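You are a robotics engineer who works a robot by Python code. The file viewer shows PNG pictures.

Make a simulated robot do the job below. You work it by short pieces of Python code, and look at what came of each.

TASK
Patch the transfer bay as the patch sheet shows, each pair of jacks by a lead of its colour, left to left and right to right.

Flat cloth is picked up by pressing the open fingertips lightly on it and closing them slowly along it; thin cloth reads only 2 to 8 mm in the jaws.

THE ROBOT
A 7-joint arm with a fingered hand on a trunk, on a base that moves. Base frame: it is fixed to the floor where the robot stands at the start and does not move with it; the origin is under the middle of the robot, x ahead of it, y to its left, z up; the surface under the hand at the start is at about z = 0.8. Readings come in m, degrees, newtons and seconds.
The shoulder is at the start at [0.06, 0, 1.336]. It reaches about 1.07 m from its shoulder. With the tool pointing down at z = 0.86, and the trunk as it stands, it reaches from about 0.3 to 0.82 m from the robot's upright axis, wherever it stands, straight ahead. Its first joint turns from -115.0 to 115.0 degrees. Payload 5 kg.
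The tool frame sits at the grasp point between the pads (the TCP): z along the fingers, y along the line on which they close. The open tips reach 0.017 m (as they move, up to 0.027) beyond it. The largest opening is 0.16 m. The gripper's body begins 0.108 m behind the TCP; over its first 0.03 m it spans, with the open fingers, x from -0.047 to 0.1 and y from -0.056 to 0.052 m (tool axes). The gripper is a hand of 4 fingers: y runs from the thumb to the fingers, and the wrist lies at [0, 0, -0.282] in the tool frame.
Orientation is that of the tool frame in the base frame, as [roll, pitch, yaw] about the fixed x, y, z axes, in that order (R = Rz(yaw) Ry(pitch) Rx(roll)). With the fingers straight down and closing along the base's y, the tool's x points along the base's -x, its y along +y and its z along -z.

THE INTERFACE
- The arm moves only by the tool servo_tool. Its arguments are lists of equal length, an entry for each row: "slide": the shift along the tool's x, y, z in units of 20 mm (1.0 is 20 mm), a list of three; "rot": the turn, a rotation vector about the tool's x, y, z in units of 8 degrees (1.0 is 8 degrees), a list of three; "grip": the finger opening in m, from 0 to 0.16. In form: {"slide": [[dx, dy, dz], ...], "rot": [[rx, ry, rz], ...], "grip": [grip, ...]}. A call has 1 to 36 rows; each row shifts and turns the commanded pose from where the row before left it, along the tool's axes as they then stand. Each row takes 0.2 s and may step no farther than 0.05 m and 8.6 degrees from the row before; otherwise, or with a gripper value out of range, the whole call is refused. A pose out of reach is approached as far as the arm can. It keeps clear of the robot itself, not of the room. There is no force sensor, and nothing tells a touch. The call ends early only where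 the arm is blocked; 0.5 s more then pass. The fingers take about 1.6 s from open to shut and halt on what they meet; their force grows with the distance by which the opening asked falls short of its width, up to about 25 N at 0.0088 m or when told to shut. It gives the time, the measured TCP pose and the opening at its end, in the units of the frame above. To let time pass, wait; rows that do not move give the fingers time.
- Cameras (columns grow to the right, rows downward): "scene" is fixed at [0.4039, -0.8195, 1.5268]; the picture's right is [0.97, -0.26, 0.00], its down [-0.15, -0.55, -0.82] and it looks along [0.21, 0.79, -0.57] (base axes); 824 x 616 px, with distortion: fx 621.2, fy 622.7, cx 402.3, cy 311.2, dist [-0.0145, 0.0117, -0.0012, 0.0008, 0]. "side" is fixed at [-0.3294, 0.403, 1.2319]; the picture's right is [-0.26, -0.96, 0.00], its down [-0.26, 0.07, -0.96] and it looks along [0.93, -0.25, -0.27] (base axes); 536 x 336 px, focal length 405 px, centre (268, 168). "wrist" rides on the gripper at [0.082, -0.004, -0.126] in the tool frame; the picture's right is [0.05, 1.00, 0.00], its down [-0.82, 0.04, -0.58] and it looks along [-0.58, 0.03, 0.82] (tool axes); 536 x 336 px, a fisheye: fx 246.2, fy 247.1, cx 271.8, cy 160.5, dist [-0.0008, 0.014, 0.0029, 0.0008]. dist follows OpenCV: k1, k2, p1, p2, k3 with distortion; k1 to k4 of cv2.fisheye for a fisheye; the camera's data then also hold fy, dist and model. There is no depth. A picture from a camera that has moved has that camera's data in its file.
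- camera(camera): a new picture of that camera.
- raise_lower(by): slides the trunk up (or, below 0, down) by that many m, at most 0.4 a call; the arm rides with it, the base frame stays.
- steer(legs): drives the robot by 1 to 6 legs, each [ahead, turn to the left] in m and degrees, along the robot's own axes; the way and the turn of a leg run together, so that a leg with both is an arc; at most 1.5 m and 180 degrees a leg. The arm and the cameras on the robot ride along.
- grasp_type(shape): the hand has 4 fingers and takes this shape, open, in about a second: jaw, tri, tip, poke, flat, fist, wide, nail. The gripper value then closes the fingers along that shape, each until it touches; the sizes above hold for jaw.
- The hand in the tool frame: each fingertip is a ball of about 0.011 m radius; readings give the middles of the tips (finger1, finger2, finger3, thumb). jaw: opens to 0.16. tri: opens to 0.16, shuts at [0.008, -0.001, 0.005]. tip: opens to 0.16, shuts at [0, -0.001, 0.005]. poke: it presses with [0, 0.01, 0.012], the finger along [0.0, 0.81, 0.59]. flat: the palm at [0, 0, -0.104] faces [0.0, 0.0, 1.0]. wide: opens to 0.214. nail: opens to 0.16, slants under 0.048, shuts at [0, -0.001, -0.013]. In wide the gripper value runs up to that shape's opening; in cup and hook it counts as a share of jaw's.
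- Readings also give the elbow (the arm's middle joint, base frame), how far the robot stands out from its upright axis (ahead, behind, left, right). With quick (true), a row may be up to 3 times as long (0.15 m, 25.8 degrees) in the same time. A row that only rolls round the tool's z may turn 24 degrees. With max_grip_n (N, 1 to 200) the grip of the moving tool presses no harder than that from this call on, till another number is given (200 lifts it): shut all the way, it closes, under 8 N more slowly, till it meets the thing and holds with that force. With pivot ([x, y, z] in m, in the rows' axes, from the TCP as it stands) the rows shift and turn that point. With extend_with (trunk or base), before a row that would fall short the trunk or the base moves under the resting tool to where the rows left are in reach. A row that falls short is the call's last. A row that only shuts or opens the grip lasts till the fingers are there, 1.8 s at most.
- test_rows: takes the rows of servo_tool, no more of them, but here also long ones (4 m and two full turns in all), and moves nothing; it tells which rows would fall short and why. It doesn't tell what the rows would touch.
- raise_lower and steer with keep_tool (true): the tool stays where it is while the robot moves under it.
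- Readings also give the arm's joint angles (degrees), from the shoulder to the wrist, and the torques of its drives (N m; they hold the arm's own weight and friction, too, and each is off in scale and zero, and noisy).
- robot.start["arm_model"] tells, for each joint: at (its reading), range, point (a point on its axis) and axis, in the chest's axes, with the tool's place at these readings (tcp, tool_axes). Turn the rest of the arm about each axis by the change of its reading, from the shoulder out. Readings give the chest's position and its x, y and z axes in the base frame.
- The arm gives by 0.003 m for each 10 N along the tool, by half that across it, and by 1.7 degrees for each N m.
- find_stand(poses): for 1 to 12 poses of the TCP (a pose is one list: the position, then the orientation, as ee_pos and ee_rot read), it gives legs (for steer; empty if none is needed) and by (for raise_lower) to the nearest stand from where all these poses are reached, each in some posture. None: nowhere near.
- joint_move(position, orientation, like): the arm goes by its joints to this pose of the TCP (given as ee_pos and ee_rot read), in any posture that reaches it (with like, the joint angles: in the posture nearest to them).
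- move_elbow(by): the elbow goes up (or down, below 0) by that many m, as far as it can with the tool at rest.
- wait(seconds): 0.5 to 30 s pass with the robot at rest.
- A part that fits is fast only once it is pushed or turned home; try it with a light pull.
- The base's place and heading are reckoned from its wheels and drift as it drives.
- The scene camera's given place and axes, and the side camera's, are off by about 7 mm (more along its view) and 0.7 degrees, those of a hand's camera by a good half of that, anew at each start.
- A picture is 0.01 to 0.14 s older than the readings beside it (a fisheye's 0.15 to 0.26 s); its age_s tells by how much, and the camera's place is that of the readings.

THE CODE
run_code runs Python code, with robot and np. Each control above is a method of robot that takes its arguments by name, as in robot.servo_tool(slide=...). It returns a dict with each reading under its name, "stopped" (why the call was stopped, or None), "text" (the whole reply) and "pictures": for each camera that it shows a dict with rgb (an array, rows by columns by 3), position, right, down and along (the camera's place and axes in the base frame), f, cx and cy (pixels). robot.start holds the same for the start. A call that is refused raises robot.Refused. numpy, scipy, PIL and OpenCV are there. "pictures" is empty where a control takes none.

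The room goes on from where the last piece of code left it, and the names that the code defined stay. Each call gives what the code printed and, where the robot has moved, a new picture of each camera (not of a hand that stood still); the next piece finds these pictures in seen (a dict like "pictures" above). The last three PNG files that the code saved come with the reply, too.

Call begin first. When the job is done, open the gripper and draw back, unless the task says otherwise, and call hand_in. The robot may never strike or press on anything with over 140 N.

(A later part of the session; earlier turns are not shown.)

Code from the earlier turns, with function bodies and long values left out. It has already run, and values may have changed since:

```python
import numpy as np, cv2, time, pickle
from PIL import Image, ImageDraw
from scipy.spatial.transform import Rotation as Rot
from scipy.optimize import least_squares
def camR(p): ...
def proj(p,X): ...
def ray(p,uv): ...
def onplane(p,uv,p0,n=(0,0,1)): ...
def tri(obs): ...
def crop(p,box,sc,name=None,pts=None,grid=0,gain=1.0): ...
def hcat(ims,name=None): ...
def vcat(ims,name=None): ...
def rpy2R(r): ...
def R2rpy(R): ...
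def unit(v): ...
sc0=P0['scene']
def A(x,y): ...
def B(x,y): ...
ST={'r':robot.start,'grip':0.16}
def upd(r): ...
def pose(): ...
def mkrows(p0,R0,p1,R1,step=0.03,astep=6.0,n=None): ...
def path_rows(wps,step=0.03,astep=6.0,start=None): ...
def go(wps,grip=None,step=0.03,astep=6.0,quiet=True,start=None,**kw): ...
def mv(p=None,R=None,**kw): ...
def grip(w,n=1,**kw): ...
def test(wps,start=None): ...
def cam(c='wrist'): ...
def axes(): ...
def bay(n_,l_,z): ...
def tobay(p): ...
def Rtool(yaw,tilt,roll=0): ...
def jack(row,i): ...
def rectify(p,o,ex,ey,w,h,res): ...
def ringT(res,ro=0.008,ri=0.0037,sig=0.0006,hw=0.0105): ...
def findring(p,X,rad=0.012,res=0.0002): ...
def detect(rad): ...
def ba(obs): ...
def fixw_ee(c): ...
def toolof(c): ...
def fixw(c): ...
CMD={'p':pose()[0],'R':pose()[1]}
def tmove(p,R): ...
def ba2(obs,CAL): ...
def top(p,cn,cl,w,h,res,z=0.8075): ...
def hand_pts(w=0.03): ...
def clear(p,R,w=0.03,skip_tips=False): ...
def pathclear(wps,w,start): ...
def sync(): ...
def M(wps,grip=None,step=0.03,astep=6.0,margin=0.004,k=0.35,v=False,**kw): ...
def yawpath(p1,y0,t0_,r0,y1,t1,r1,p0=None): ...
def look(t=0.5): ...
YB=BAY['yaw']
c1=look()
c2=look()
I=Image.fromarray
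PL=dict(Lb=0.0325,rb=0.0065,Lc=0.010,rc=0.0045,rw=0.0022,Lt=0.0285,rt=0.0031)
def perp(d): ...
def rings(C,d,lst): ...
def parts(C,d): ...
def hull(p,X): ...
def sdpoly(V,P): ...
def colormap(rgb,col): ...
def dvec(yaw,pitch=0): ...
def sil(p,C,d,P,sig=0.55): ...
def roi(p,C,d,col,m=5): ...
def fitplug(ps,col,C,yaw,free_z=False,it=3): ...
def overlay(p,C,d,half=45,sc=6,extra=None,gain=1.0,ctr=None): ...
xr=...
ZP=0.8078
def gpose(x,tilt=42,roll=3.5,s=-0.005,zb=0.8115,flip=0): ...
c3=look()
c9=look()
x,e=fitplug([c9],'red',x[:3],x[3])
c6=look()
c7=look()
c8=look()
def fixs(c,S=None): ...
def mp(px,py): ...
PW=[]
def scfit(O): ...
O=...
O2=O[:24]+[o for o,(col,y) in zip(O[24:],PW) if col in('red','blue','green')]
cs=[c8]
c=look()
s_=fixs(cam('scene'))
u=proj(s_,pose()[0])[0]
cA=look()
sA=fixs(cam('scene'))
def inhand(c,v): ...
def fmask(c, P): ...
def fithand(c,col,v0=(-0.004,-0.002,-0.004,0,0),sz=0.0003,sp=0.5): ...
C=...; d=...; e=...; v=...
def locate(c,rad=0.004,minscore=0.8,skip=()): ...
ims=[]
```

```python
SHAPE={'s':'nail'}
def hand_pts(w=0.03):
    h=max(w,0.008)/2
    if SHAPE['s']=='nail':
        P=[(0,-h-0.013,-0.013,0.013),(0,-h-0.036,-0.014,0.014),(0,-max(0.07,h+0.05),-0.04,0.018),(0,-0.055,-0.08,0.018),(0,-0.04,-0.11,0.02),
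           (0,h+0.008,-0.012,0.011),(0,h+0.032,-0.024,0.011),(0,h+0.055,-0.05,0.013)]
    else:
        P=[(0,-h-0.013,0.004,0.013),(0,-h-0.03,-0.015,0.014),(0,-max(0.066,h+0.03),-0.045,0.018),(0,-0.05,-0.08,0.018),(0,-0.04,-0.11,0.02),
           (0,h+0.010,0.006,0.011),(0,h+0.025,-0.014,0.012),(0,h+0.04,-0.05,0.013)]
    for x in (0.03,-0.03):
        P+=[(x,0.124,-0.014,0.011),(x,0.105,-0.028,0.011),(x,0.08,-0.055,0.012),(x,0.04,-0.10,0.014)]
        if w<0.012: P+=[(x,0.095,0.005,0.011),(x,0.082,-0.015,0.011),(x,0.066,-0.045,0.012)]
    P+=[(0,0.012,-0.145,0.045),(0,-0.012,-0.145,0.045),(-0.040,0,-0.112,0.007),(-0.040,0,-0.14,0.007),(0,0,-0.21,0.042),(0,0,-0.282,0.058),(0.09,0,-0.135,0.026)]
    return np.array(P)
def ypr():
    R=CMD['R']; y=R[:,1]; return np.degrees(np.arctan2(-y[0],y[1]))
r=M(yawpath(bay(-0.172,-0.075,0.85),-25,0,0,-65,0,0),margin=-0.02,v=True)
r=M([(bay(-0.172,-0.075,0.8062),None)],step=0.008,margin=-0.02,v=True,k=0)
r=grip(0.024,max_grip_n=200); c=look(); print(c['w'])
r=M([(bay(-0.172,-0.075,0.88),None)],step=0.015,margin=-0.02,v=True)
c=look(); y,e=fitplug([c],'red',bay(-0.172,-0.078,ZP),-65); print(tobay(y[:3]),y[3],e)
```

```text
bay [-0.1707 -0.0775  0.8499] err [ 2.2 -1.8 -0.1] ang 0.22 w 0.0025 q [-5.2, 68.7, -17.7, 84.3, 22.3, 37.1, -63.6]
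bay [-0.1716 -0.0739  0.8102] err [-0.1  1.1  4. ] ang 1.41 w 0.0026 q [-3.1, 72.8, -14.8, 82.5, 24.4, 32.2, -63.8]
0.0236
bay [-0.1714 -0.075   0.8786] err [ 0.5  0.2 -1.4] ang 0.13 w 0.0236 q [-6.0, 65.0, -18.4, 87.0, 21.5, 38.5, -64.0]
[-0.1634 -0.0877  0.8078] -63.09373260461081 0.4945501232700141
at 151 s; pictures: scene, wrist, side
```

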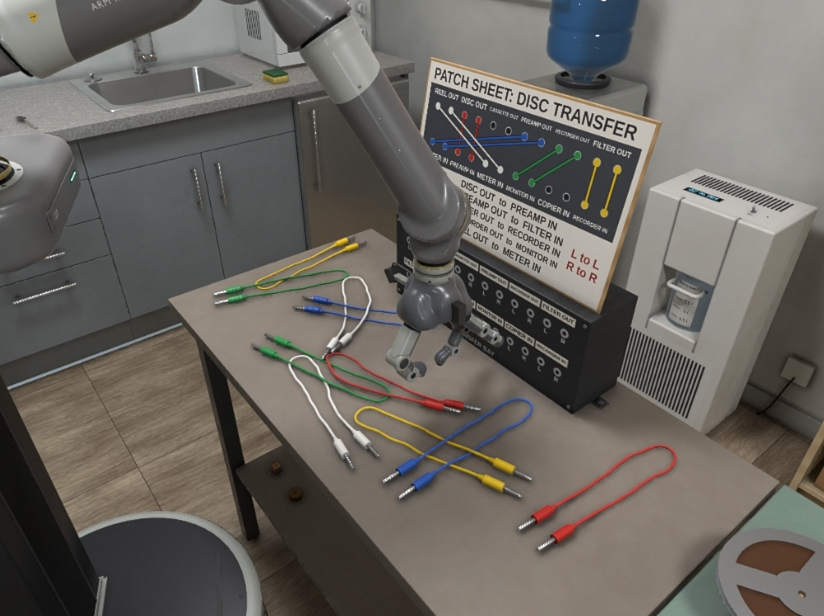

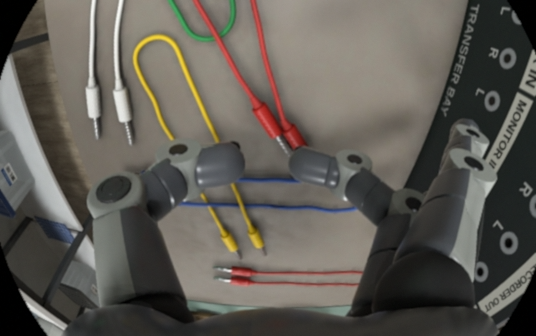

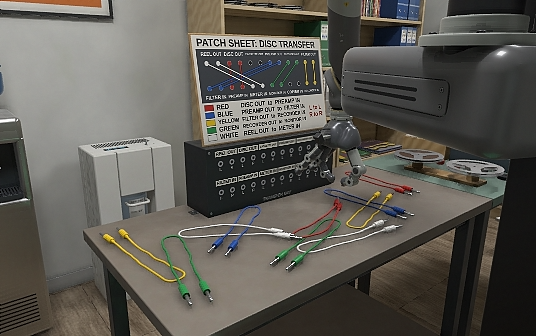

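```python
AM=robot.start['arm_model']; Q0=np.array(AM['at']); RNG=np.array(AM['range']); AP=np.array(AM['point']); AX=np.array([unit(a) for a in AM['axis']])
def fk(q,chest=None):
    R=np.eye(3); t=np.zeros(3); pts=[]
    for i in range(7):
        pts.append(R@AP[i]+t); Ri=Rot.from_rotvec(AX[i]*np.radians(q[i]-Q0[i])).as_matrix(); t=t+R@(AP[i]-Ri@AP[i]); R=R@Ri
    ch=np.array(ST['r']['chest position']) if chest is None else np.array(chest)
    return R@np.array(AM['tcp'])+t+ch, R@np.array(AM['tool_axes']).T, np.array(pts)+ch
print(fk(ST['r']['joint angles'])[:2],pose())
def ik(p,R,q0,chest=None,wq=0.002,m=3):
    q0=np.clip(np.array(q0,float),RNG[:,0]+m+.1,RNG[:,1]-m-.1)
    def res(q):
        a,b,_=fk(q,chest); return np.r_[(a-p)*1000,np.degrees(Rot.from_matrix(R.T@b).as_rotvec())*3,(q-q0)*wq*np.array([1,1,3,1,1,1,0.3])]
    s=least_squares(res,q0,bounds=(RNG[:,0]+m,RNG[:,1]-m)); return np.round(s.x,1),round(float(np.linalg.norm(s.fun[:6])),2)
for name,p,R in [('pickB2',bay(-0.152,0.30,0.806),Rtool(144,0)),('B1',bay(-0.04,0.198,0.866),Rtool(YB,8,20)),('B6',bay(-0.04,0.018,0.866),Rtool(YB,8,20)),('B12',bay(-0.04,-0.198,0.866),Rtool(YB,8,20)),('T1',bay(-0.04,0.198,0.946),Rtool(YB,8,30)),('T12',bay(-0.04,-0.198,0.946),Rtool(YB,8,30))]:
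    for q0 in ([0,60,0,90,0,35,-130],[0,60,0,90,150,-35,50],[0,60,0,90,-150,-35,50],[0,60,0,90,0,35,130]):
        q,e=ik(p,R,q0); print(name,q,e,fk(q)[2][3])
def mapview(c,cn=-0.17,cl=0.0,w=1.1,h=0.52,res=0.0008,name='m.png',z=0.805):
    W,H=int(w/res),int(h/res); im=I(top(c,cn,cl,W,H,res,z)); d=ImageDraw.Draw(im); st=0.05 if w>0.3 else 0.02
    for L in np.arange(np.ceil((cl-w/2)/st)*st,cl+w/2,st): x=(W-1)/2-(L-cl)/res; d.line([x,0,x,8],fill='cyan'); d.text((x+2,8),'%.2f'%L,fill='cyan')
    for N in np.arange(np.ceil((cn-h/2)/st)*st,cn+h/2,st): y=(H-1)/2-(N-cn)/res; d.line([0,y,8,y],fill='cyan'); d.text((10,y-4),'%.2f'%N,fill='cyan')
    if name: im.save(name)
    return im
mapview(fixs(cam('scene')))
```

```text
(array([ 0.6495, -0.0751,  0.8777]), array([[-0.4232,  0.906 , -0.0013],
       [ 0.906 ,  0.4232, -0.0026],
       [-0.0018, -0.0023, -1.    ]])) (array([ 0.6494, -0.0758,  0.8785]), array([[-0.4226,  0.9063, -0.0032],
       [ 0.9063,  0.4226, -0.0015],
       [ 0.    , -0.0035, -1.    ]]))
pickB2 [ -11.1   72.4   24.8   93.2  -66.    32.8 -169. ] 0.0 [0.4304 0.0902 1.4236]
pickB2 [-23.8  68.7   8.9  93.2 161.  -23.2   2.4] 0.0 [0.4014 0.1576 1.445 ]
pickB2 [ -34.8   68.3   -4.7   93.2 -161.   -21.9  -28.2] 0.0 [0.3701 0.2116 1.4473]
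pickB2 [-30.8  68.2   0.3  93.2  -6.2  21.5 152.2] 0.0 [0.3821 0.1924 1.4478]
B1 [  -8.4   69.3    4.6   79.    23.1   37.7 -139.3] 0.0 [0.4324 0.0589 1.4407]
B1 [ 12.6  77.   37.   79.  161.  -36.7 100.2] 0.0 [ 0.4411 -0.0596  1.3971]
B1 [  -9.2   69.2    3.4   79.1 -135.5  -38.1   59. ] 0.0 [0.4315 0.0632 1.4413]
B1 [-51.6 103.7 -74.7  82.5  90.  108.6 169. ] 29.52 [0.323  0.2697 1.2392]
B6 [   4.8   76.     2.1   62.4   12.5   54.6 -149.8] 0.0 [ 0.4448 -0.0299  1.3961]
B6 [ 26.4  85.5  45.   62.4 161.  -56.3  90.8] 0.0 [ 0.4209 -0.1465  1.3433]
B6 [   4.8   76.     2.    62.4 -138.4  -54.6   59. ] 0.0 [ 0.4448 -0.03    1.3961]
B6 [-30.1 111.6 -90.4  65.2  90.  117.  169. ] 13.78 [0.3922 0.147  1.1988]
B12 [  18.2   99.5    6.    11.6   -9.4   83.8 -158.9] 21.06 [ 0.4186 -0.1123  1.2382]
B12 [ 23.  102.9  64.6  11.6 158.4 -85.8  76. ] 21.06 [ 0.4187 -0.112   1.238 ]
B12 [  17.    99.5   -5.7   11.6 -128.4  -84.4   68.4] 21.06 [ 0.4186 -0.1125  1.2382]
B12 [ -1.1 106.1 -87.4  38.8  90.  100.6 169. ] 41.54 [ 0.433  -0.0315  1.2319]
T1 [  -4.6   63.1    4.4   80.9   27.    51.6 -149.4] 0.0 [0.4225 0.033  1.4807]
T1 [ 24.5  78.2  52.1  80.9 161.  -48.6 102.5] 0.0 [ 0.4231 -0.1297  1.3962]
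T1 [  -4.5   63.1    4.6   80.9 -126.   -51.5   57.8] 0.0 [0.4225 0.0325 1.4807]
T1 [-49.1 116.4 -99.7  80.8  86.4 145.3 169. ] 0.02 [0.3194 0.2394 1.1749]
T12 [  20.6   94.7    5.2   11.6   -7.2   96.9 -163.9] 28.91 [ 0.4202 -0.1302  1.2699]
T12 [ 25.8  99.2  76.9  11.6 159.3 -99.1  82.5] 28.91 [ 0.4204 -0.1299  1.2702]
T12 [  19.8   94.7   -1.9   11.6 -120.8  -97.3   74.4] 28.91 [ 0.4203 -0.1298  1.2698]
T12 [  4.2 103.5 -97.5  32.8  90.  118.3 169. ] 40.66 [ 0.4346 -0.0659  1.2557]
at 151 s; pictures: m.png
```

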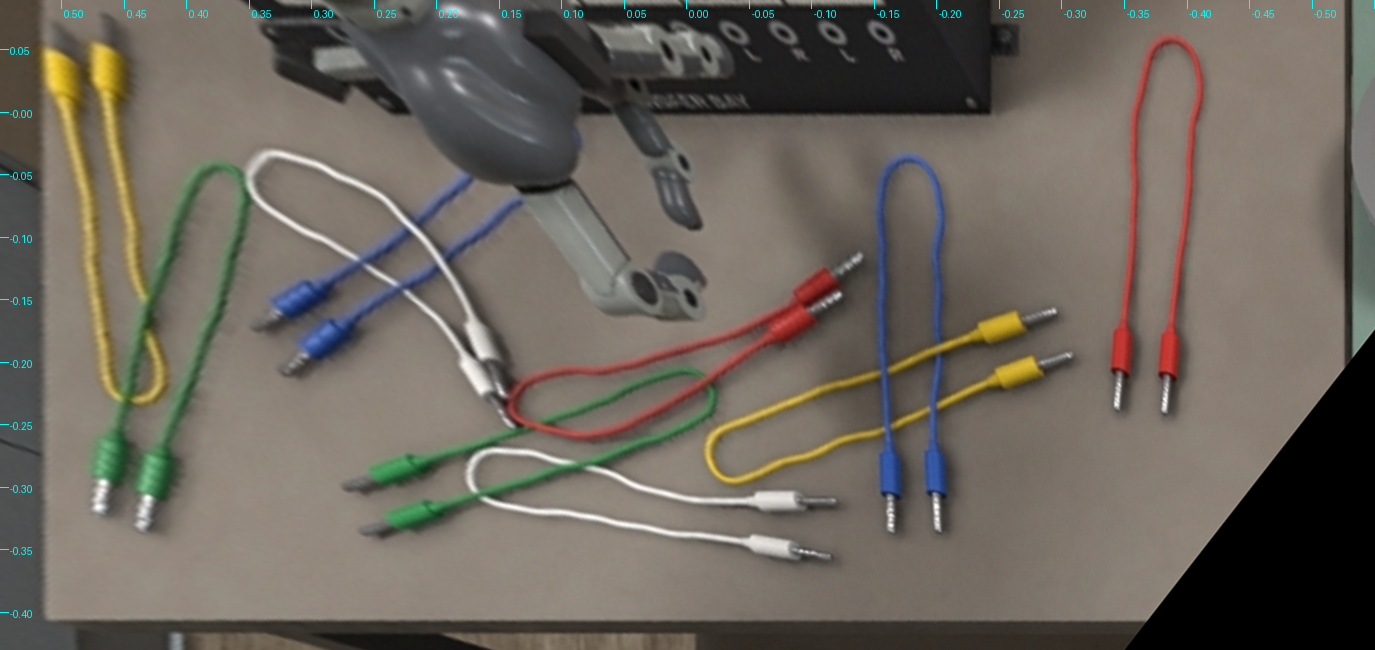

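```python
def hover(C,yaw0,yaw1,z=0.86,zt=0.95,s=-0.0105,v=True):
    p0=CMD['p'].copy(); p0[2]=max(p0[2],zt); P=np.array(C)+dvec(yaw1)*s; P[2]=zt
    W=[(p0,CMD['R'])]+yawpath(P,yaw0,0,0,yaw1,0,0,p0=p0); P2=P.copy(); P2[2]=z; W.append((P2,Rtool(yaw1,0)))
    return W
W=hover(PW[14][1][:3],-65,144)
print(pathclear(W,0.024,(CMD['p'],CMD['R'])))
t=test(W,(CMD['p'],CMD['R'])); print(t['text'])
```

```text
[0.06   0.0316 0.0514]
every row is in reach
fingertips at the last pose, as now bent (base frame): [[0.479, 0.157, 0.876], [0.515, 0.258, 0.872], [0.43, 0.192, 0.876], [0.543, 0.296, 0.874]]
at 151 s; pictures: scene, wrist, side
```

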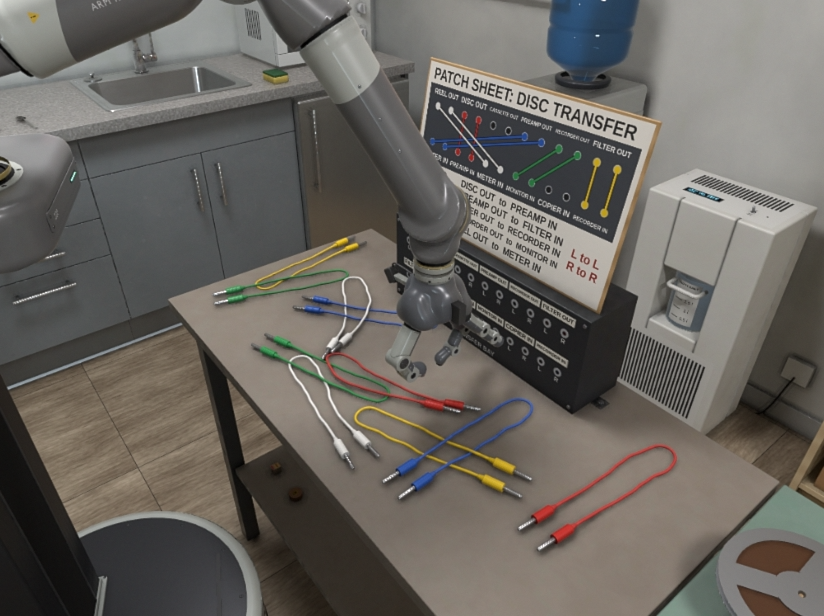

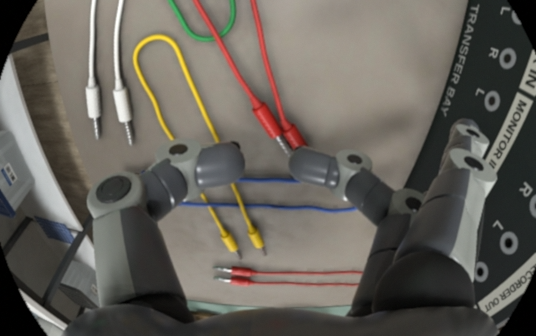

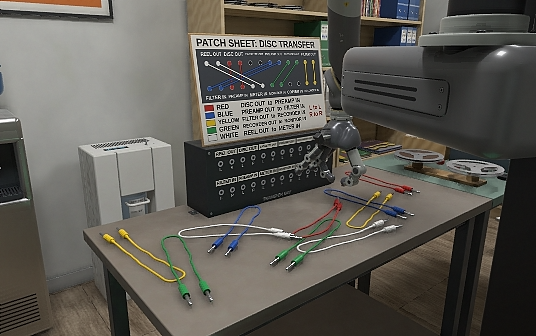

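```python
r=M(W,v=True); c=look(); x,e=fitplug([c],'blue',PW[14][1][:3],144); print(tobay(x[:3]),x[3],e,r['elbow'])
overlay(c,x[:3],dvec(x[3]),half=60,sc=5).save('a.png')
```

```text
bay [-0.1447  0.2976  0.8598] err [ 0.7  2.6 -0.2] ang 0.42 w 0.0236 q [2.6, 73.9, 43.2, 96.3, -86.0, 50.4, -168.0]
[-0.1533  0.3046  0.8078] 143.9897420831407 0.10012612646960918 [0.4433, 0.0085, 1.418]
at 161 s; pictures: scene, wrist, side, a.png
```

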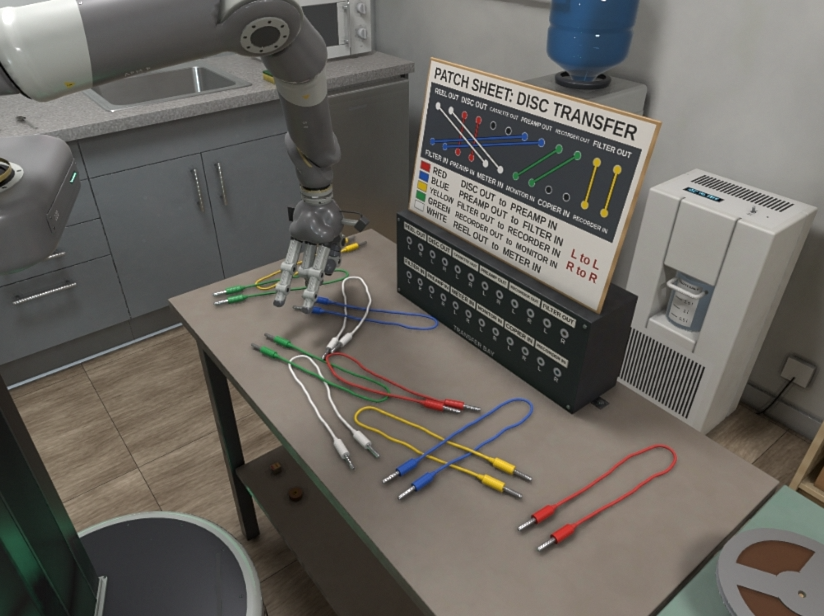

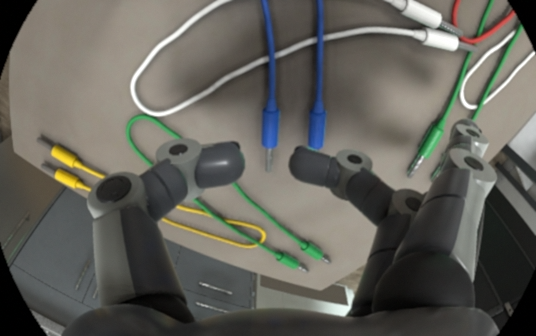

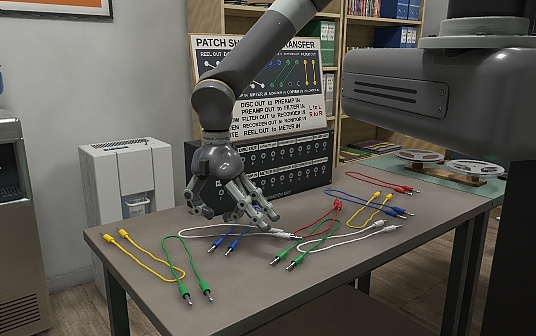

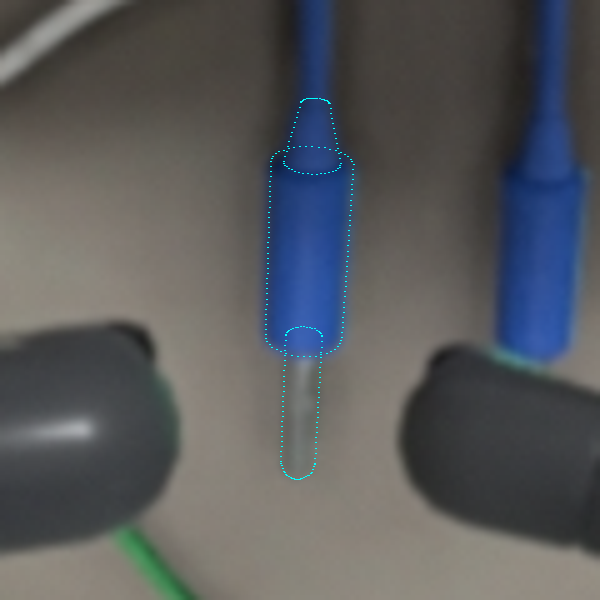

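```python
def near(a,b): return b+((a-b+180)%360-180)
def grasp(x,col,s=-0.0105,w=0.024,zg=0.803,lift=0.04,refit=True,roll=0,yoff=0.0015,flip=0):
    def gp(x):
        R=Rtool(x[3]+flip,0,roll); p=x[:3]+dvec(x[3])*s+yoff*R[:,1]; return p,R
    p,R=gp(x); p[2]=0.822
    M([(p,R)],grip=w,step=0.015,margin=-0.01,k=0.5); c0=look()
    if refit:
        x2,e=fitplug([c0],col,x[:3],x[3]); print('refit',np.round((x2-x)[:2]*1000,1),round(x2[3]-x[3],1),round(e,2))
        if e<0.25 and np.linalg.norm((x2-x)[:2])<0.005 and abs(x2[3]-x[3])<6: x=x2
    CMD['p']=CMD['p']+0.5*(c0['tp2']-CMD['p'])
    p,R=gp(x); p[2]=0.814; M([(p,R)],step=0.008,margin=-0.01,k=0.3)
    p=p.copy(); p[2]=zg; r=M([(p,R)],step=0.004,margin=-0.02,k=0); print('down err',np.round((pose()[0]-p)*1000,1))
    r=grip(0.0,max_grip_n=5); c1=look(0.6)
    r=M([(p+[0,0,lift],R)],step=0.008,margin=-0.03,k=0.3); c2=look()
    v,e=fithand(c2,col,(s*(-1 if flip else 1),-0.0013,-0.002,flip,0)); print('w',c1['w'],c2['w'],'in hand',np.round(v*[1000,1000,1000,1,1],2),round(e,2),'q',r['joint angles'])
    hcat([crop(c0,(205,95,325,225),4),crop(c1,(205,95,325,225),4),overlay(c2,*inhand(c2,v),half=65,sc=4,ctr=(265,165))],'a.png')
    return v,c2
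v,c=grasp(x,'blue')
```

```text
refit [-0.2  0.2] -0.1 0.1
down err [1.3 0.5 4.1]
w 0.0062 0.0002 in hand [ 5.12 -0.8  -1.89 -1.07  0.03] 0.27 q [2.6, 75.2, 42.6, 96.4, -88.3, 49.3, -166.2]
at 168 s; pictures: scene, wrist, side, a.png
```

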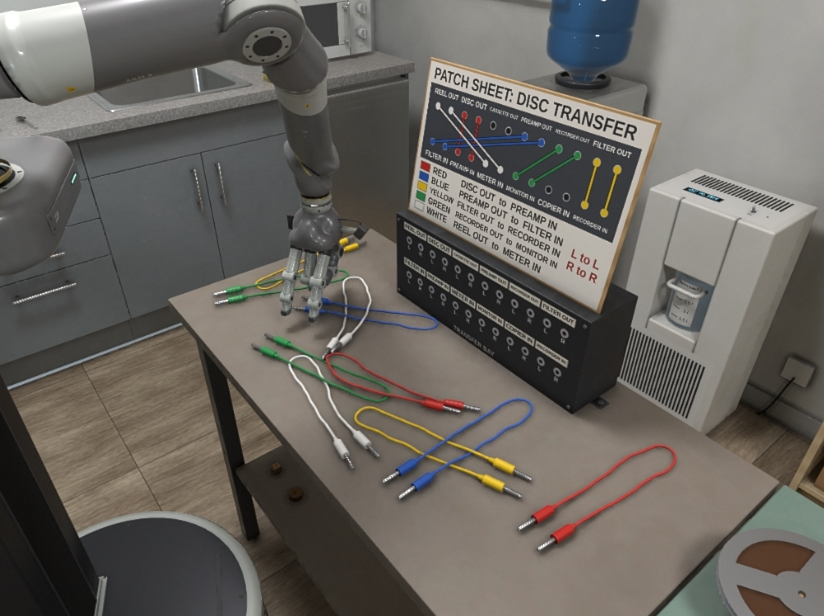

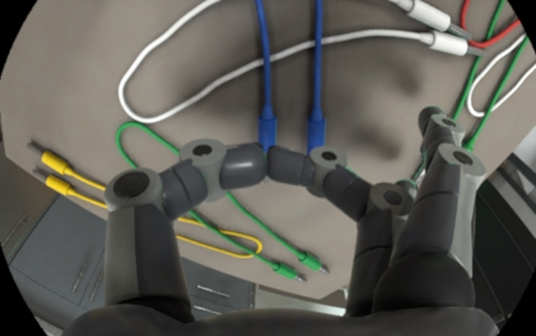

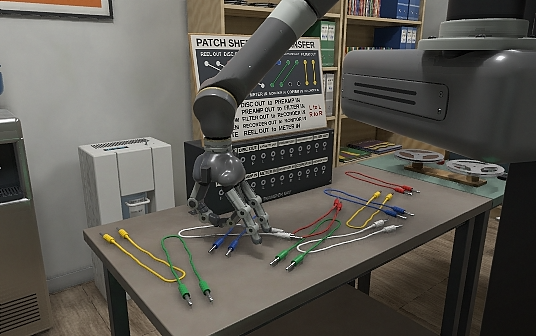

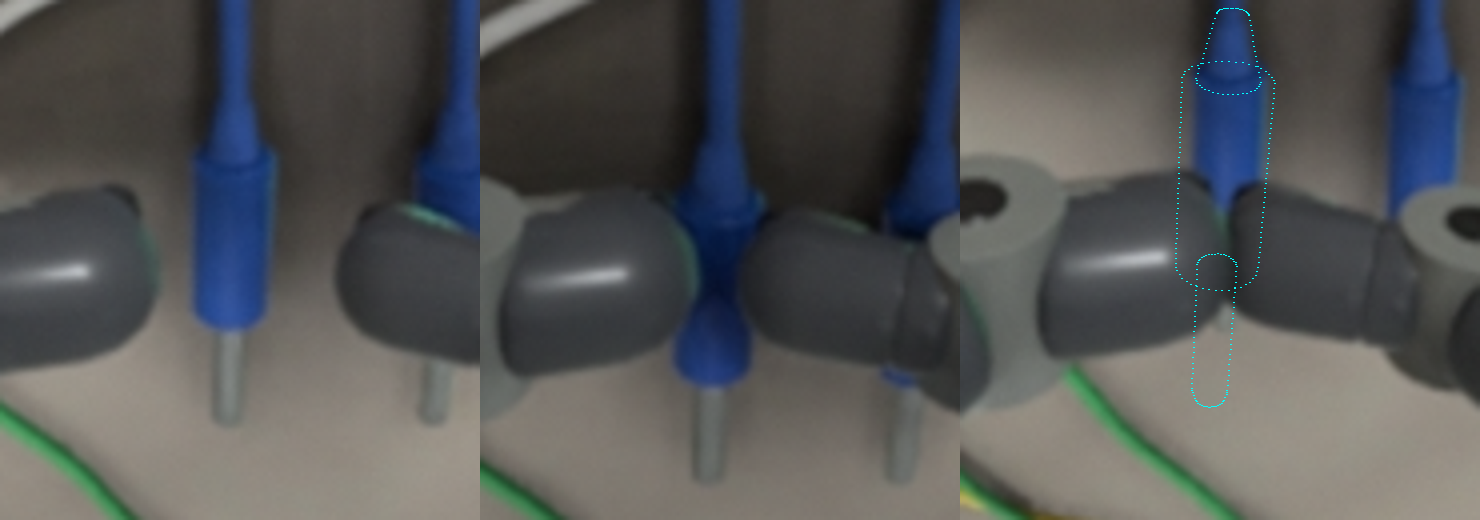

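```python
def grasp(x,col,s=-0.0095,w=0.020,zg=0.8015,lift=0.04,refit=True,roll=0,yoff=0.0008,flip=0,f=5):
    def gp(x):
        R=Rtool(x[3]+flip,0,roll); p=x[:3]+dvec(x[3])*s+yoff*R[:,1]; return p,R
    p,R=gp(x); p[2]=0.824
    M([(p,R)],grip=w,step=0.015,margin=-0.01,k=0.5,max_grip_n=200); c0=look(0.8)
    if refit:
        x2,e=fitplug([c0],col,x[:3],x[3]); print('refit',np.round((x2-x)[:2]*1000,1),round(x2[3]-x[3],1),round(e,2))
        if e<0.25 and np.linalg.norm((x2-x)[:2])<0.006 and abs(x2[3]-x[3])<6: x=x2
    CMD['p']=CMD['p']+0.5*(c0['tp2']-CMD['p'])
    p,R=gp(x); p[2]=0.814; M([(p,R)],step=0.008,margin=-0.01,k=0.3)
    p=p.copy(); p[2]=zg; r=M([(p,R)],step=0.004,margin=-0.02,k=0)
    def rep(t): print(t,'z %.4f'%pose()[0][2],np.round(np.degrees(Rot.from_matrix(R.T@pose()[1]).as_rotvec()),1),ST['r']['grip_width'],ST['r']['fingertips'][1],ST['r']['fingertips'][3])
    rep('down')
    r=grip(0.0,max_grip_n=f); c1=look(0.6); rep('shut')
    r=M([(p+[0,0,lift],R)],step=0.006,margin=-0.03,k=0.3); c2=look(); rep('up')
    v,e=fithand(c2,col,(s*(-1 if flip else 1),-0.0013,-0.002,flip,0)); print('in hand',np.round(v*[1000,1000,1000,1,1],2),round(e,2),'q',r['joint angles'])
    hcat([crop(c0,(205,95,325,225),4),crop(c1,(205,95,325,225),4),overlay(c2,*inhand(c2,v),half=65,sc=4,ctr=(265,165))],'a.png')
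    return v,c2
r=grip(0.03,max_grip_n=200); M([(CMD['p']+[0,0,0.015],None)]); c=look(); x,e=fitplug([c],'blue',x[:3],x[3]); print(tobay(x[:3]),x[3],e)
v,c=grasp(x,'blue')
```

```text
[-0.155   0.3036  0.8078] 145.194389600051 0.10419636808901568
refit [1.1 0.2] -0.1 0.1
down z 0.8053 [-0.3 -0.   0.2] 0.0198 [0.0004, 0.0179, -0.0142] [0.0005, -0.0236, -0.0139]
shut z 0.8075 [-0.5 -0.1  0.2] 0.0063 [0.0002, 0.0108, -0.0134] [0.0003, -0.018, -0.0129]
up z 0.8415 [-0.1 -0.2 -0.3] 0.0004 [-0.0001, 0.0075, -0.0119] [-0.0005, -0.0119, -0.0144]
in hand [ 4.55  1.58 -1.87  2.26  0.06] 0.23 q [2.3, 75.0, 42.3, 96.0, -87.0, 49.5, -168.5]
at 179 s; pictures: scene, wrist, side, a.png
```

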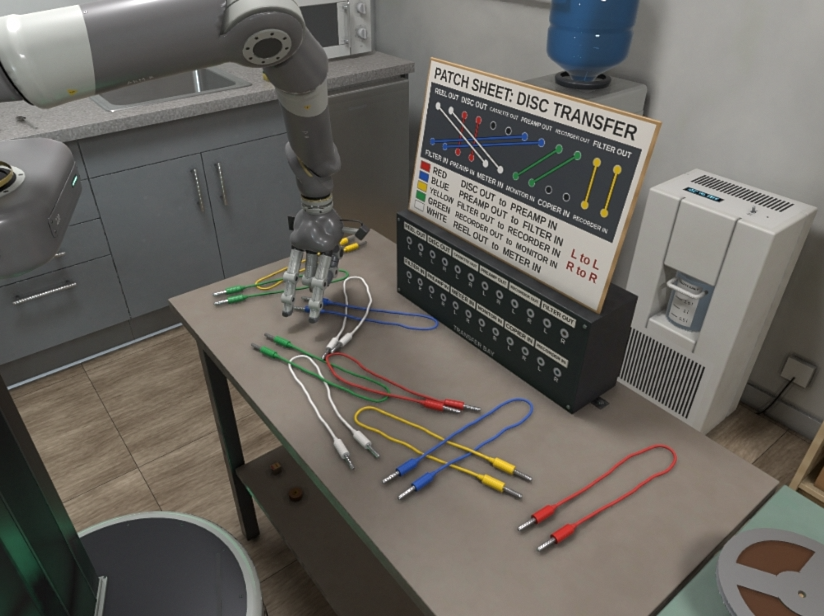

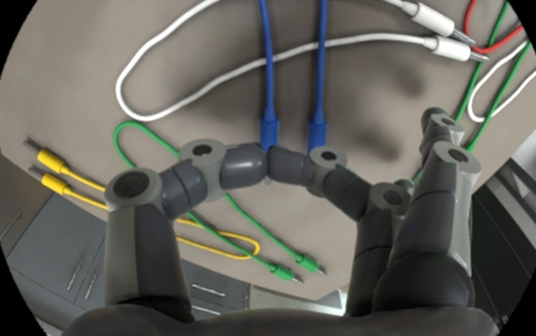

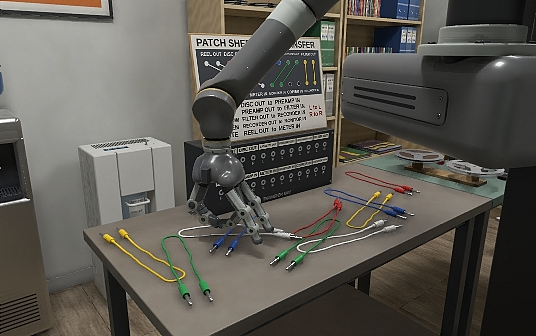

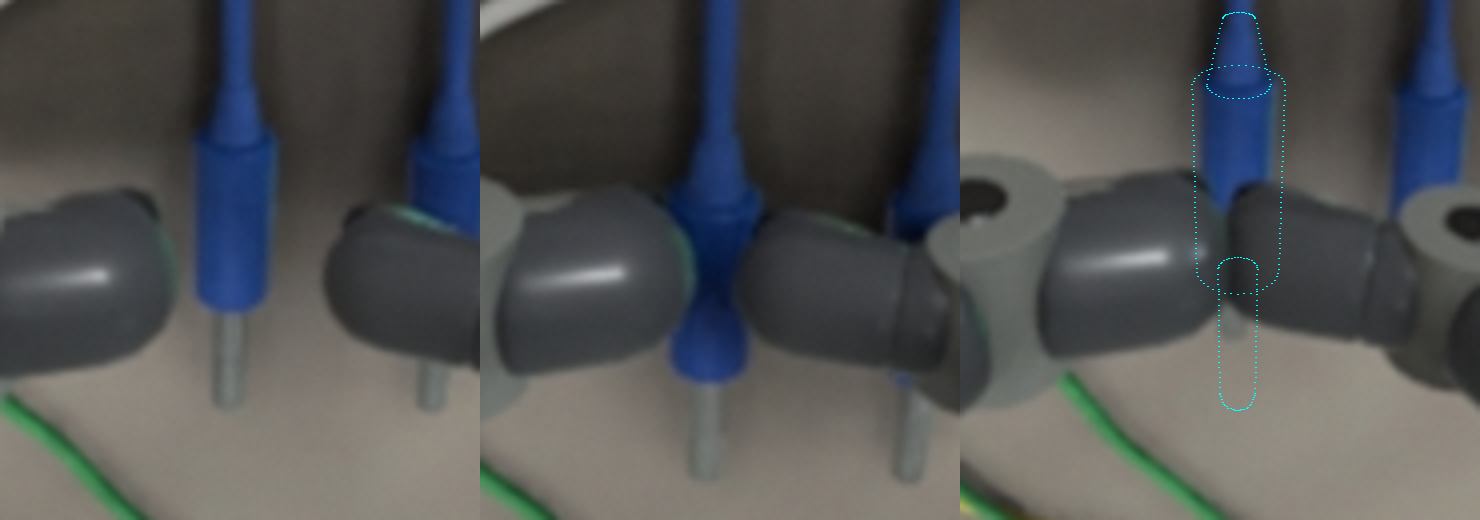

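```python
def poke(P0,P1,yaw,z=0.8160,roll=-8,w=0.09,up=0.045,step=0.006):
    """drag with the tip of finger 2"""
    if abs(ST['grip']-w)>1e-4: grip(w,max_grip_n=200); upd(robot.wait(seconds=0.5))
    f=np.array([0,w/2+0.0105,0.006]); R=Rtool(yaw,0,roll)
    def T(P,zz): P=np.array(P,float).copy(); P[2]=zz; return P-R@f
    M([(T(P0,z+0.03),R)],margin=-0.005,k=0.5); M([(T(P0,z),R)],step=0.008,margin=-0.015,k=0); e=pose()[0][2]-CMD['p'][2]
    M([(T(P1,z),R)],step=step,margin=-0.015,k=0); print('poke z err %.1f %.1f'%(e*1000,(pose()[0][2]-CMD['p'][2])*1000),ST['r']['fingertips'][1])
    M([(T(P1,z+up),R)],step=0.015,margin=-0.015)
r=M([(CMD['p']+[0,0,0.03],None)]); r=grip(0.09,max_grip_n=200); c=look(); print(c['tips'])
x,e=fitplug([c],'blue',x[:3],x[3]); xn,e2=fitplug([c],'blue',PW[15][1][:3],148); print(tobay(x[:3]),x[3],e,tobay(xn[:3]),xn[3],e2)
mid=(x[:3]+xn[:3])/2; dd=unit(xn[:3]-x[:3])
poke(mid-dd*0.002,mid+dd*0.030,x[3])
c=look(); x,e=fitplug([c],'blue',x[:3],x[3]); print(tobay(x[:3]),x[3],e)
```

```text
[[ 0.0306  0.1248 -0.0141]
 [ 0.0001  0.0549  0.006 ]
 [-0.0304  0.1236 -0.0142]
 [-0.0002 -0.058   0.0043]]
[-0.1553  0.3028  0.8078] 146.47718052284503 0.10320769748046206 [-0.1863  0.2833  0.8078] 150.13446710338116 0.10113089014243992
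poke z err -0.4 -1.2 [0.0001, 0.0549, 0.006]
[-0.158   0.3019  0.8078] 146.40540493964355 0.09830827240780608
at 188 s; pictures: scene, wrist, side
```

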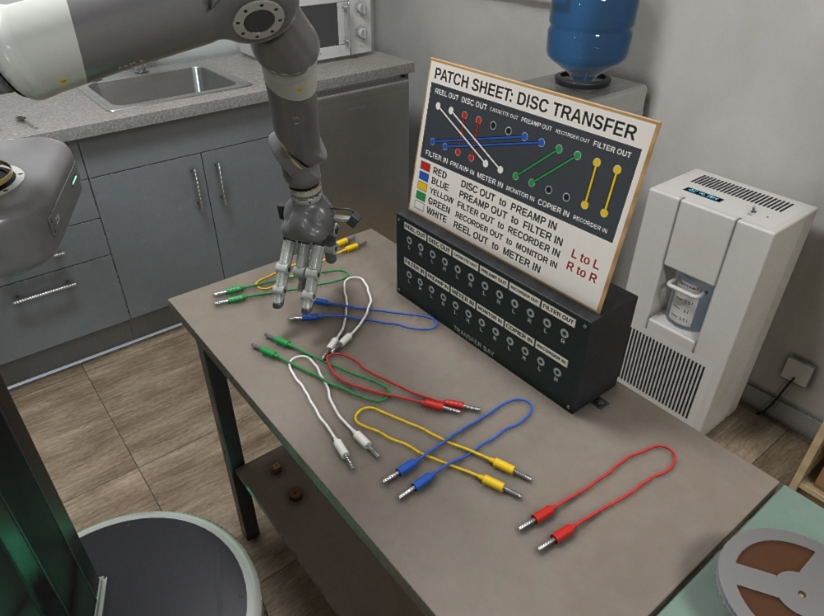

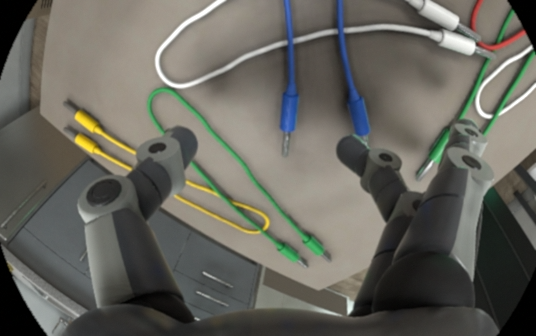

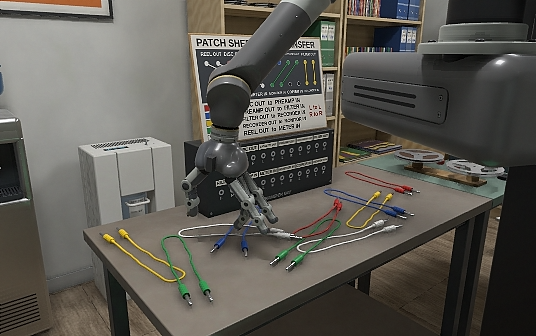

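```python
M([(CMD['p']+[0,0,0.01],Rtool(x[3],0))],grip=0.020); grip(0.020,3)
v,c=grasp(x,'blue',yoff=0.0015)
```

```text
refit [0.7 0.3] -0.3 0.12
down z 0.8005 [-0.1 -0.1  0.2] 0.0202 [0.0008, 0.0186, -0.0118] [-0.0006, -0.0238, -0.0145]
shut z 0.8016 [-0.9 -0.1  0.5] 0.0081 [0.0002, 0.0134, -0.0115] [0.0004, -0.0181, -0.0142]
up z 0.8407 [ 0.2 -0.2  0.3] 0.008 [0.0002, 0.0134, -0.0115] [0.0004, -0.0181, -0.0142]
in hand [-12.88  -0.37  -2.44   1.77   3.87] 0.24 q [2.4, 75.0, 41.5, 96.9, -87.6, 48.0, -167.5]
at 199 s; pictures: scene, wrist, side, a.png
```

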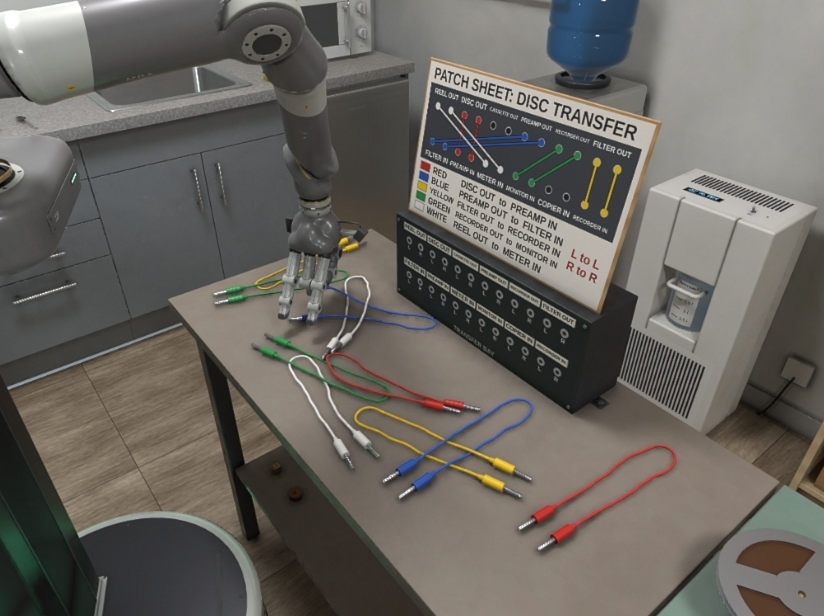

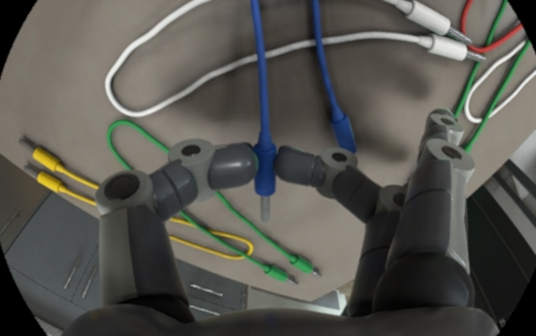

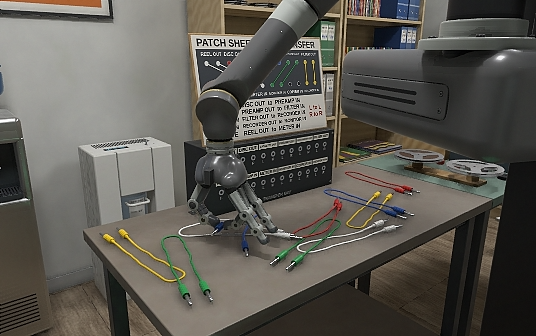

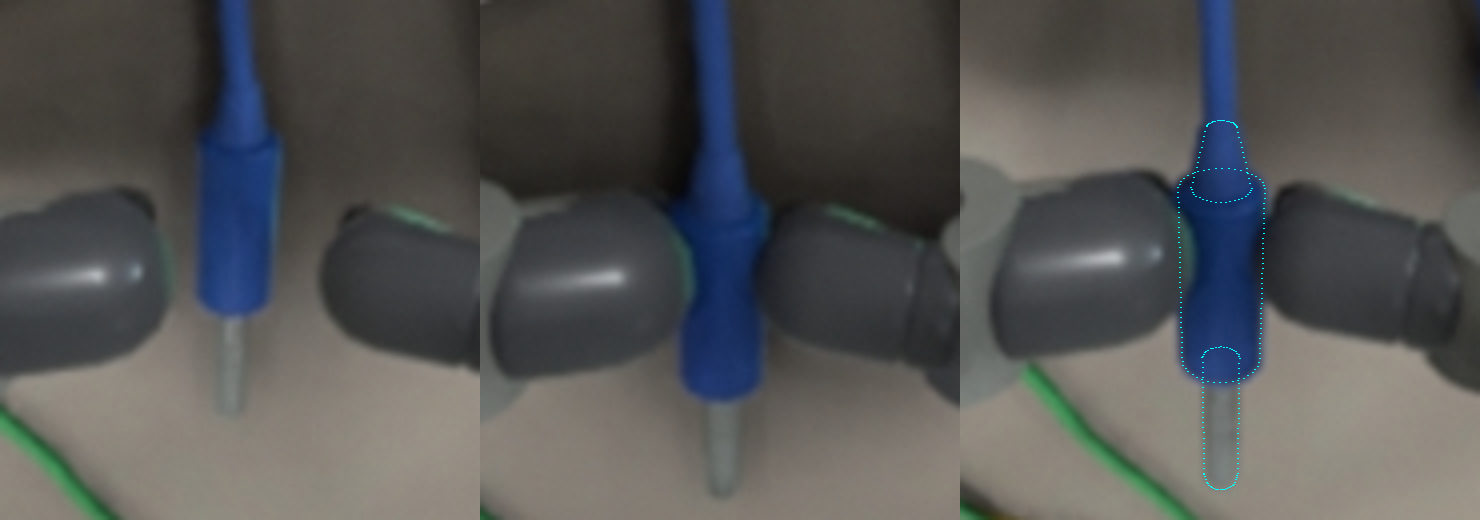

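```python
lib5 = r'''
from scipy.ndimage import map_coordinates, gaussian_filter1d
def contour(p,C,d,D=None):
    """silhouette sample points (3D) of the plug with outward directions, and their kinds"""
    D=PL if D is None else D; h=D['Lb']/2; e=h+D['Lt']-D['rt']; X=[];N=[];K=[]
    def fr(s):
        v=unit(C+d*s-p['position']); a=unit(np.cross(d,v)); b=np.cross(a,d); return v,a,b   # b: away from the camera
    for s in np.linspace(-h+0.002,h-0.001,12):
        v,a,b=fr(s)
        for g in (1,-1): X.append(C+d*s+g*a*D['rb']); N.append(g*a); K.append(0)
    for s in np.linspace(h+0.008,e,9):
        v,a,b=fr(s)
        for g in (1,-1): X.append(C+d*s+g*a*D['rt']); N.append(g*a); K.append(1)
    v,a,b=fr(e); f=unit(d-v*(d@v))
    for t in np.radians([-60,-40,-20,0,20,40,60]): n=f*np.cos(t)+a*np.sin(t); X.append(C+d*e+n*D['rt']); N.append(n); K.append(2)
    v,a,b=fr(h); sg=-1 if d@v>0 else 1
    for t in np.radians([-55,-42,-25,0,25,42,55]): n=sg*b*np.cos(t)+a*np.sin(t); X.append(C+d*h+n*D['rb']); N.append(d); K.append(3)
    v,a,b=fr(-h); sg=1 if d@v>0 else -1
    for t in np.radians([-72,-60,60,72]): n=sg*b*np.cos(t)+a*np.sin(t); X.append(C-d*h+n*D['rb']); N.append(-d); K.append(4)
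    X=np.array(X); N=np.array(N); K=np.array(K); u=proj(p,X); n=proj(p,X+N*0.0005)-u
    for k in (3,4):
        m=np.where(K==k)[0]; s=h if k==3 else -h
        tg=np.cross(d,X[m]-(C+d*s)); t2=proj(p,X[m]+tg*0.05)-u[m]; nn=np.stack([t2[:,1],-t2[:,0]],1); nn*=np.sign((nn*n[m]).sum(1))[:,None]; n[m]=nn
    return u,n/np.linalg.norm(n,axis=1,keepdims=True),K
def edges(p,u,n,rng):
    if 'f32' not in p: p['f32']=p['rgb'].astype(np.float32)
    ts=np.arange(-rng-1,rng+1.01,0.125); tg=np.stack([-n[:,1],n[:,0]],1); pr=0
    for o in (-0.7,0,0.7):
        P=(u[:,None,:]+ts[None,:,None]*n[:,None,:]+o*tg[:,None,:]).astype(np.float32)
        pr=pr+cv2.remap(p['f32'],P[...,0],P[...,1],cv2.INTER_CUBIC)/3
    g=gaussian_filter1d(pr,3.5,axis=1,order=1)*8; G=np.linalg.norm(g,axis=2)
    pk=(G[:,1:-1]>G[:,:-2])&(G[:,1:-1]>=G[:,2:])&(np.abs(ts[1:-1])<=rng)
    sc=np.where(pk,G[:,1:-1]**0.5*np.exp(-0.5*(ts[1:-1]/rng)**2),0); j=sc.argmax(1); i=np.arange(len(u))
    return u+n*ts[1:-1][j][:,None], np.where(sc[i,j]>0,G[i,j+1],0)
def edgeobs(p,C,d,rng,mask=None,D=None):
    u,n,K=contour(p,C,d,D); q,g=edges(p,u,n,rng); w=np.clip((g-4)/10,0,1)
    if mask is not None: w=w*~mask(u)
    return q,n,w*np.array([1,1,1.3,1,0.7])[K]
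def edgeres(p,C,d,ob,D=None):
    u,_,K=contour(p,C,d,D); q,n,w=ob; return ((u-q)*n).sum(1)*w/0.35
'''
open('lib5.py','w').write(lib5); exec(lib5)
def dimfit(c,x):
    y=np.r_[x[0],x[1],x[3],PL['Lb'],PL['rb'],PL['Lt'],PL['rt']]
    def un(y): return np.r_[y[:2],ZP],dvec(y[2]),dict(PL,Lb=y[3],rb=y[4],Lt=y[5],rt=y[6])
    for rng in (2.5,1.8,1.2):
        C,d,D=un(y); ob=edgeobs(c,C,d,rng,lambda P:fmask(c,P),D)
        y=least_squares(lambda y:edgeres(c,*un(y)[:2],ob,un(y)[2]),y,x_scale=[.001,.001,1,.001,.001,.001,.001],loss='soft_l1').x
    return y,ob
ims=[]
for cc in (c1,c2,c3,c6,c9):
    x0,e=fitplug([cc],'red',xr[:3]*[1,1,0]+[0,0,ZP],-80); y,ob=dimfit(cc,x0); print(np.round((y[:2]-x0[:2])*1000,2),round(y[2]-x0[3],2),np.round(y[3:]*1000,2))
    ims.append(overlay(cc,x0[:3],dvec(x0[3]),half=50,sc=5,extra=ob[0][ob[2]>0.3]))
hcat([ims[1],ims[3],ims[4]],'a.png')
```

```text
[ 0.07 -0.05] -0.69 [31.24  6.63 30.12  1.41]
[ 0.14 -0.57] -0.28 [31.23  6.44 29.52  3.35]
[ 0.44 -1.1 ] -0.16 [30.48  6.65 29.37  3.09]
[ 0.03 -0.25] 0.29 [30.48  6.7  29.21  3.47]
[ 0.15 -0.08] -0.15 [31.03  6.5  30.23  1.32]
at 199 s; pictures: a.png
```

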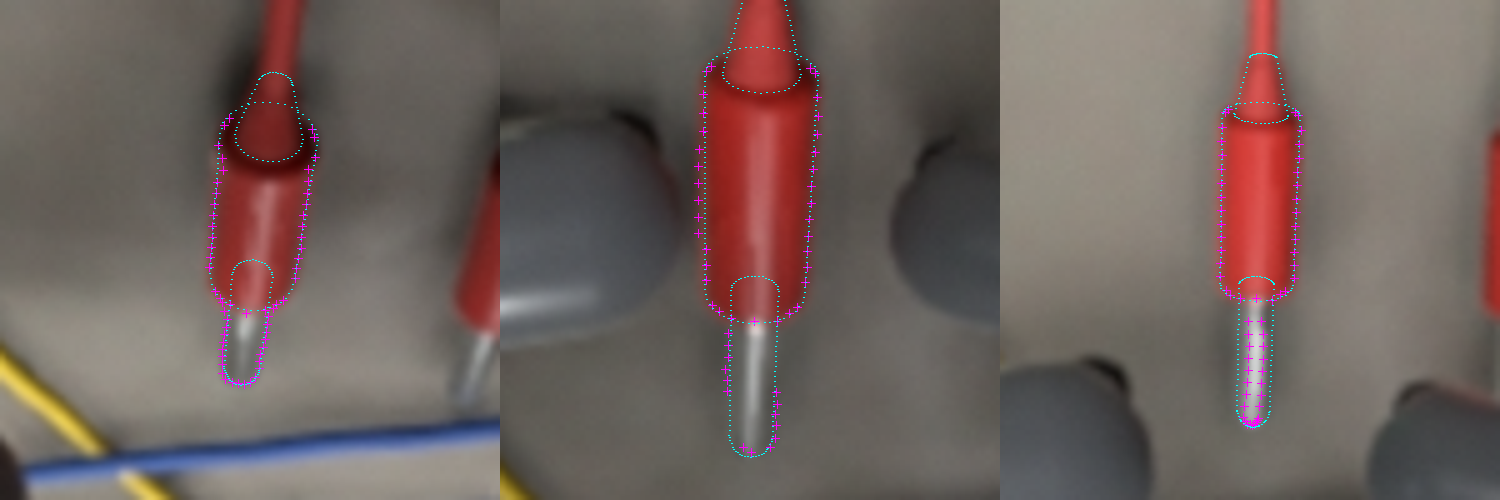

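```python
PL.update(Lb=0.031,Lt=0.0297,rt=0.0032)
def fithand2(c,col,v0,sz=0.001,sp=3.0,z0=None):
    v0=np.array(v0,float); z0=v0[2] if z0 is None else z0
    v,e=fithand(c,col,np.r_[v0[:2],z0,v0[3],v0[4]],0.0003,0.3); s=None
    for rng in (3.0,2.0,1.3):
        C,d=inhand(c,v); ob=edgeobs(c,C,d,rng,lambda P:fmask(c,P))
        # the height prior holds at the pinch (x=0)
        s=least_squares(lambda y:np.r_[edgeres(c,*inhand(c,y),ob),(y[2]-y[0]*np.tan(np.radians(y[4]))-z0)/sz*2,y[4]/sp*2],v,x_scale=[.001,.001,.001,1,1],loss='soft_l1'); v=s.x
    return v,ob,float(np.sqrt(np.mean(s.fun[:-2]**2)))
def fv(v): return np.round(np.array(v)*[1000,1000,1000,1,1],2)
def tiptool(v):
    c={'tp2':np.zeros(3),'tR2':np.eye(3)}; C,d=inhand(c,v); return C+d*(PL['Lb']/2+PL['Lt']),d
v1,ob,e=fithand2(c,'blue',(-0.010,-0.001,-0.006,0,0)); print(fv(v1),e,tiptool(v1)[0])
im1=overlay(c,*inhand(c,v1),half=55,sc=6,extra=ob[0][ob[2]>0.3],ctr=(265,178))
r=grip(0.0,max_grip_n=10)
p1=CMD['p'].copy(); p1[2]=0.89
r=M([(p1,None)],step=0.012,margin=-0.02); r=M(yawpath(bay(-0.13,0.25,0.90),146,0,0,YB,0,0),step=0.012,astep=5,v=True)
c=locate(look()); print(c['w'],c['tips'].tolist(),c['nring'],c.get('dloc'))
v2,ob,e=fithand2(c,'blue',v1,z0=-0.006); print(fv(v2),e,tiptool(v2)[0])
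hcat([im1,overlay(c,*inhand(c,v2),half=55,sc=6,extra=ob[0][ob[2]>0.3],ctr=(265,178))],'a.png')
```

```text
[-9.85 -0.51 -6.91  2.17  2.2 ] 0.4404894618111818 [-0.055   0.0012 -0.0086]
bay [-0.13    0.2485  0.8989] err [ 0.6 -1.4 -1.1] ang 0.42 w 0.0065 q [4.0, 65.9, 39.0, 97.1, -73.8, 47.5, -57.3]
0.0065 [[0.0302, 0.0938, 0.0047], [0.0002, 0.0134, -0.0115], [-0.0306, 0.0983, 0.0034], [-0.0004, -0.0166, -0.0132]] 10 [ 0.0001  0.001   0.0005  0.0005 -0.0008 -0.0003]
[-9.96 -0.48 -6.63  2.5   3.78] 0.9303332018906284 [-0.055   0.0015 -0.0096]
at 207 s; pictures: scene, wrist, side, a.png
```

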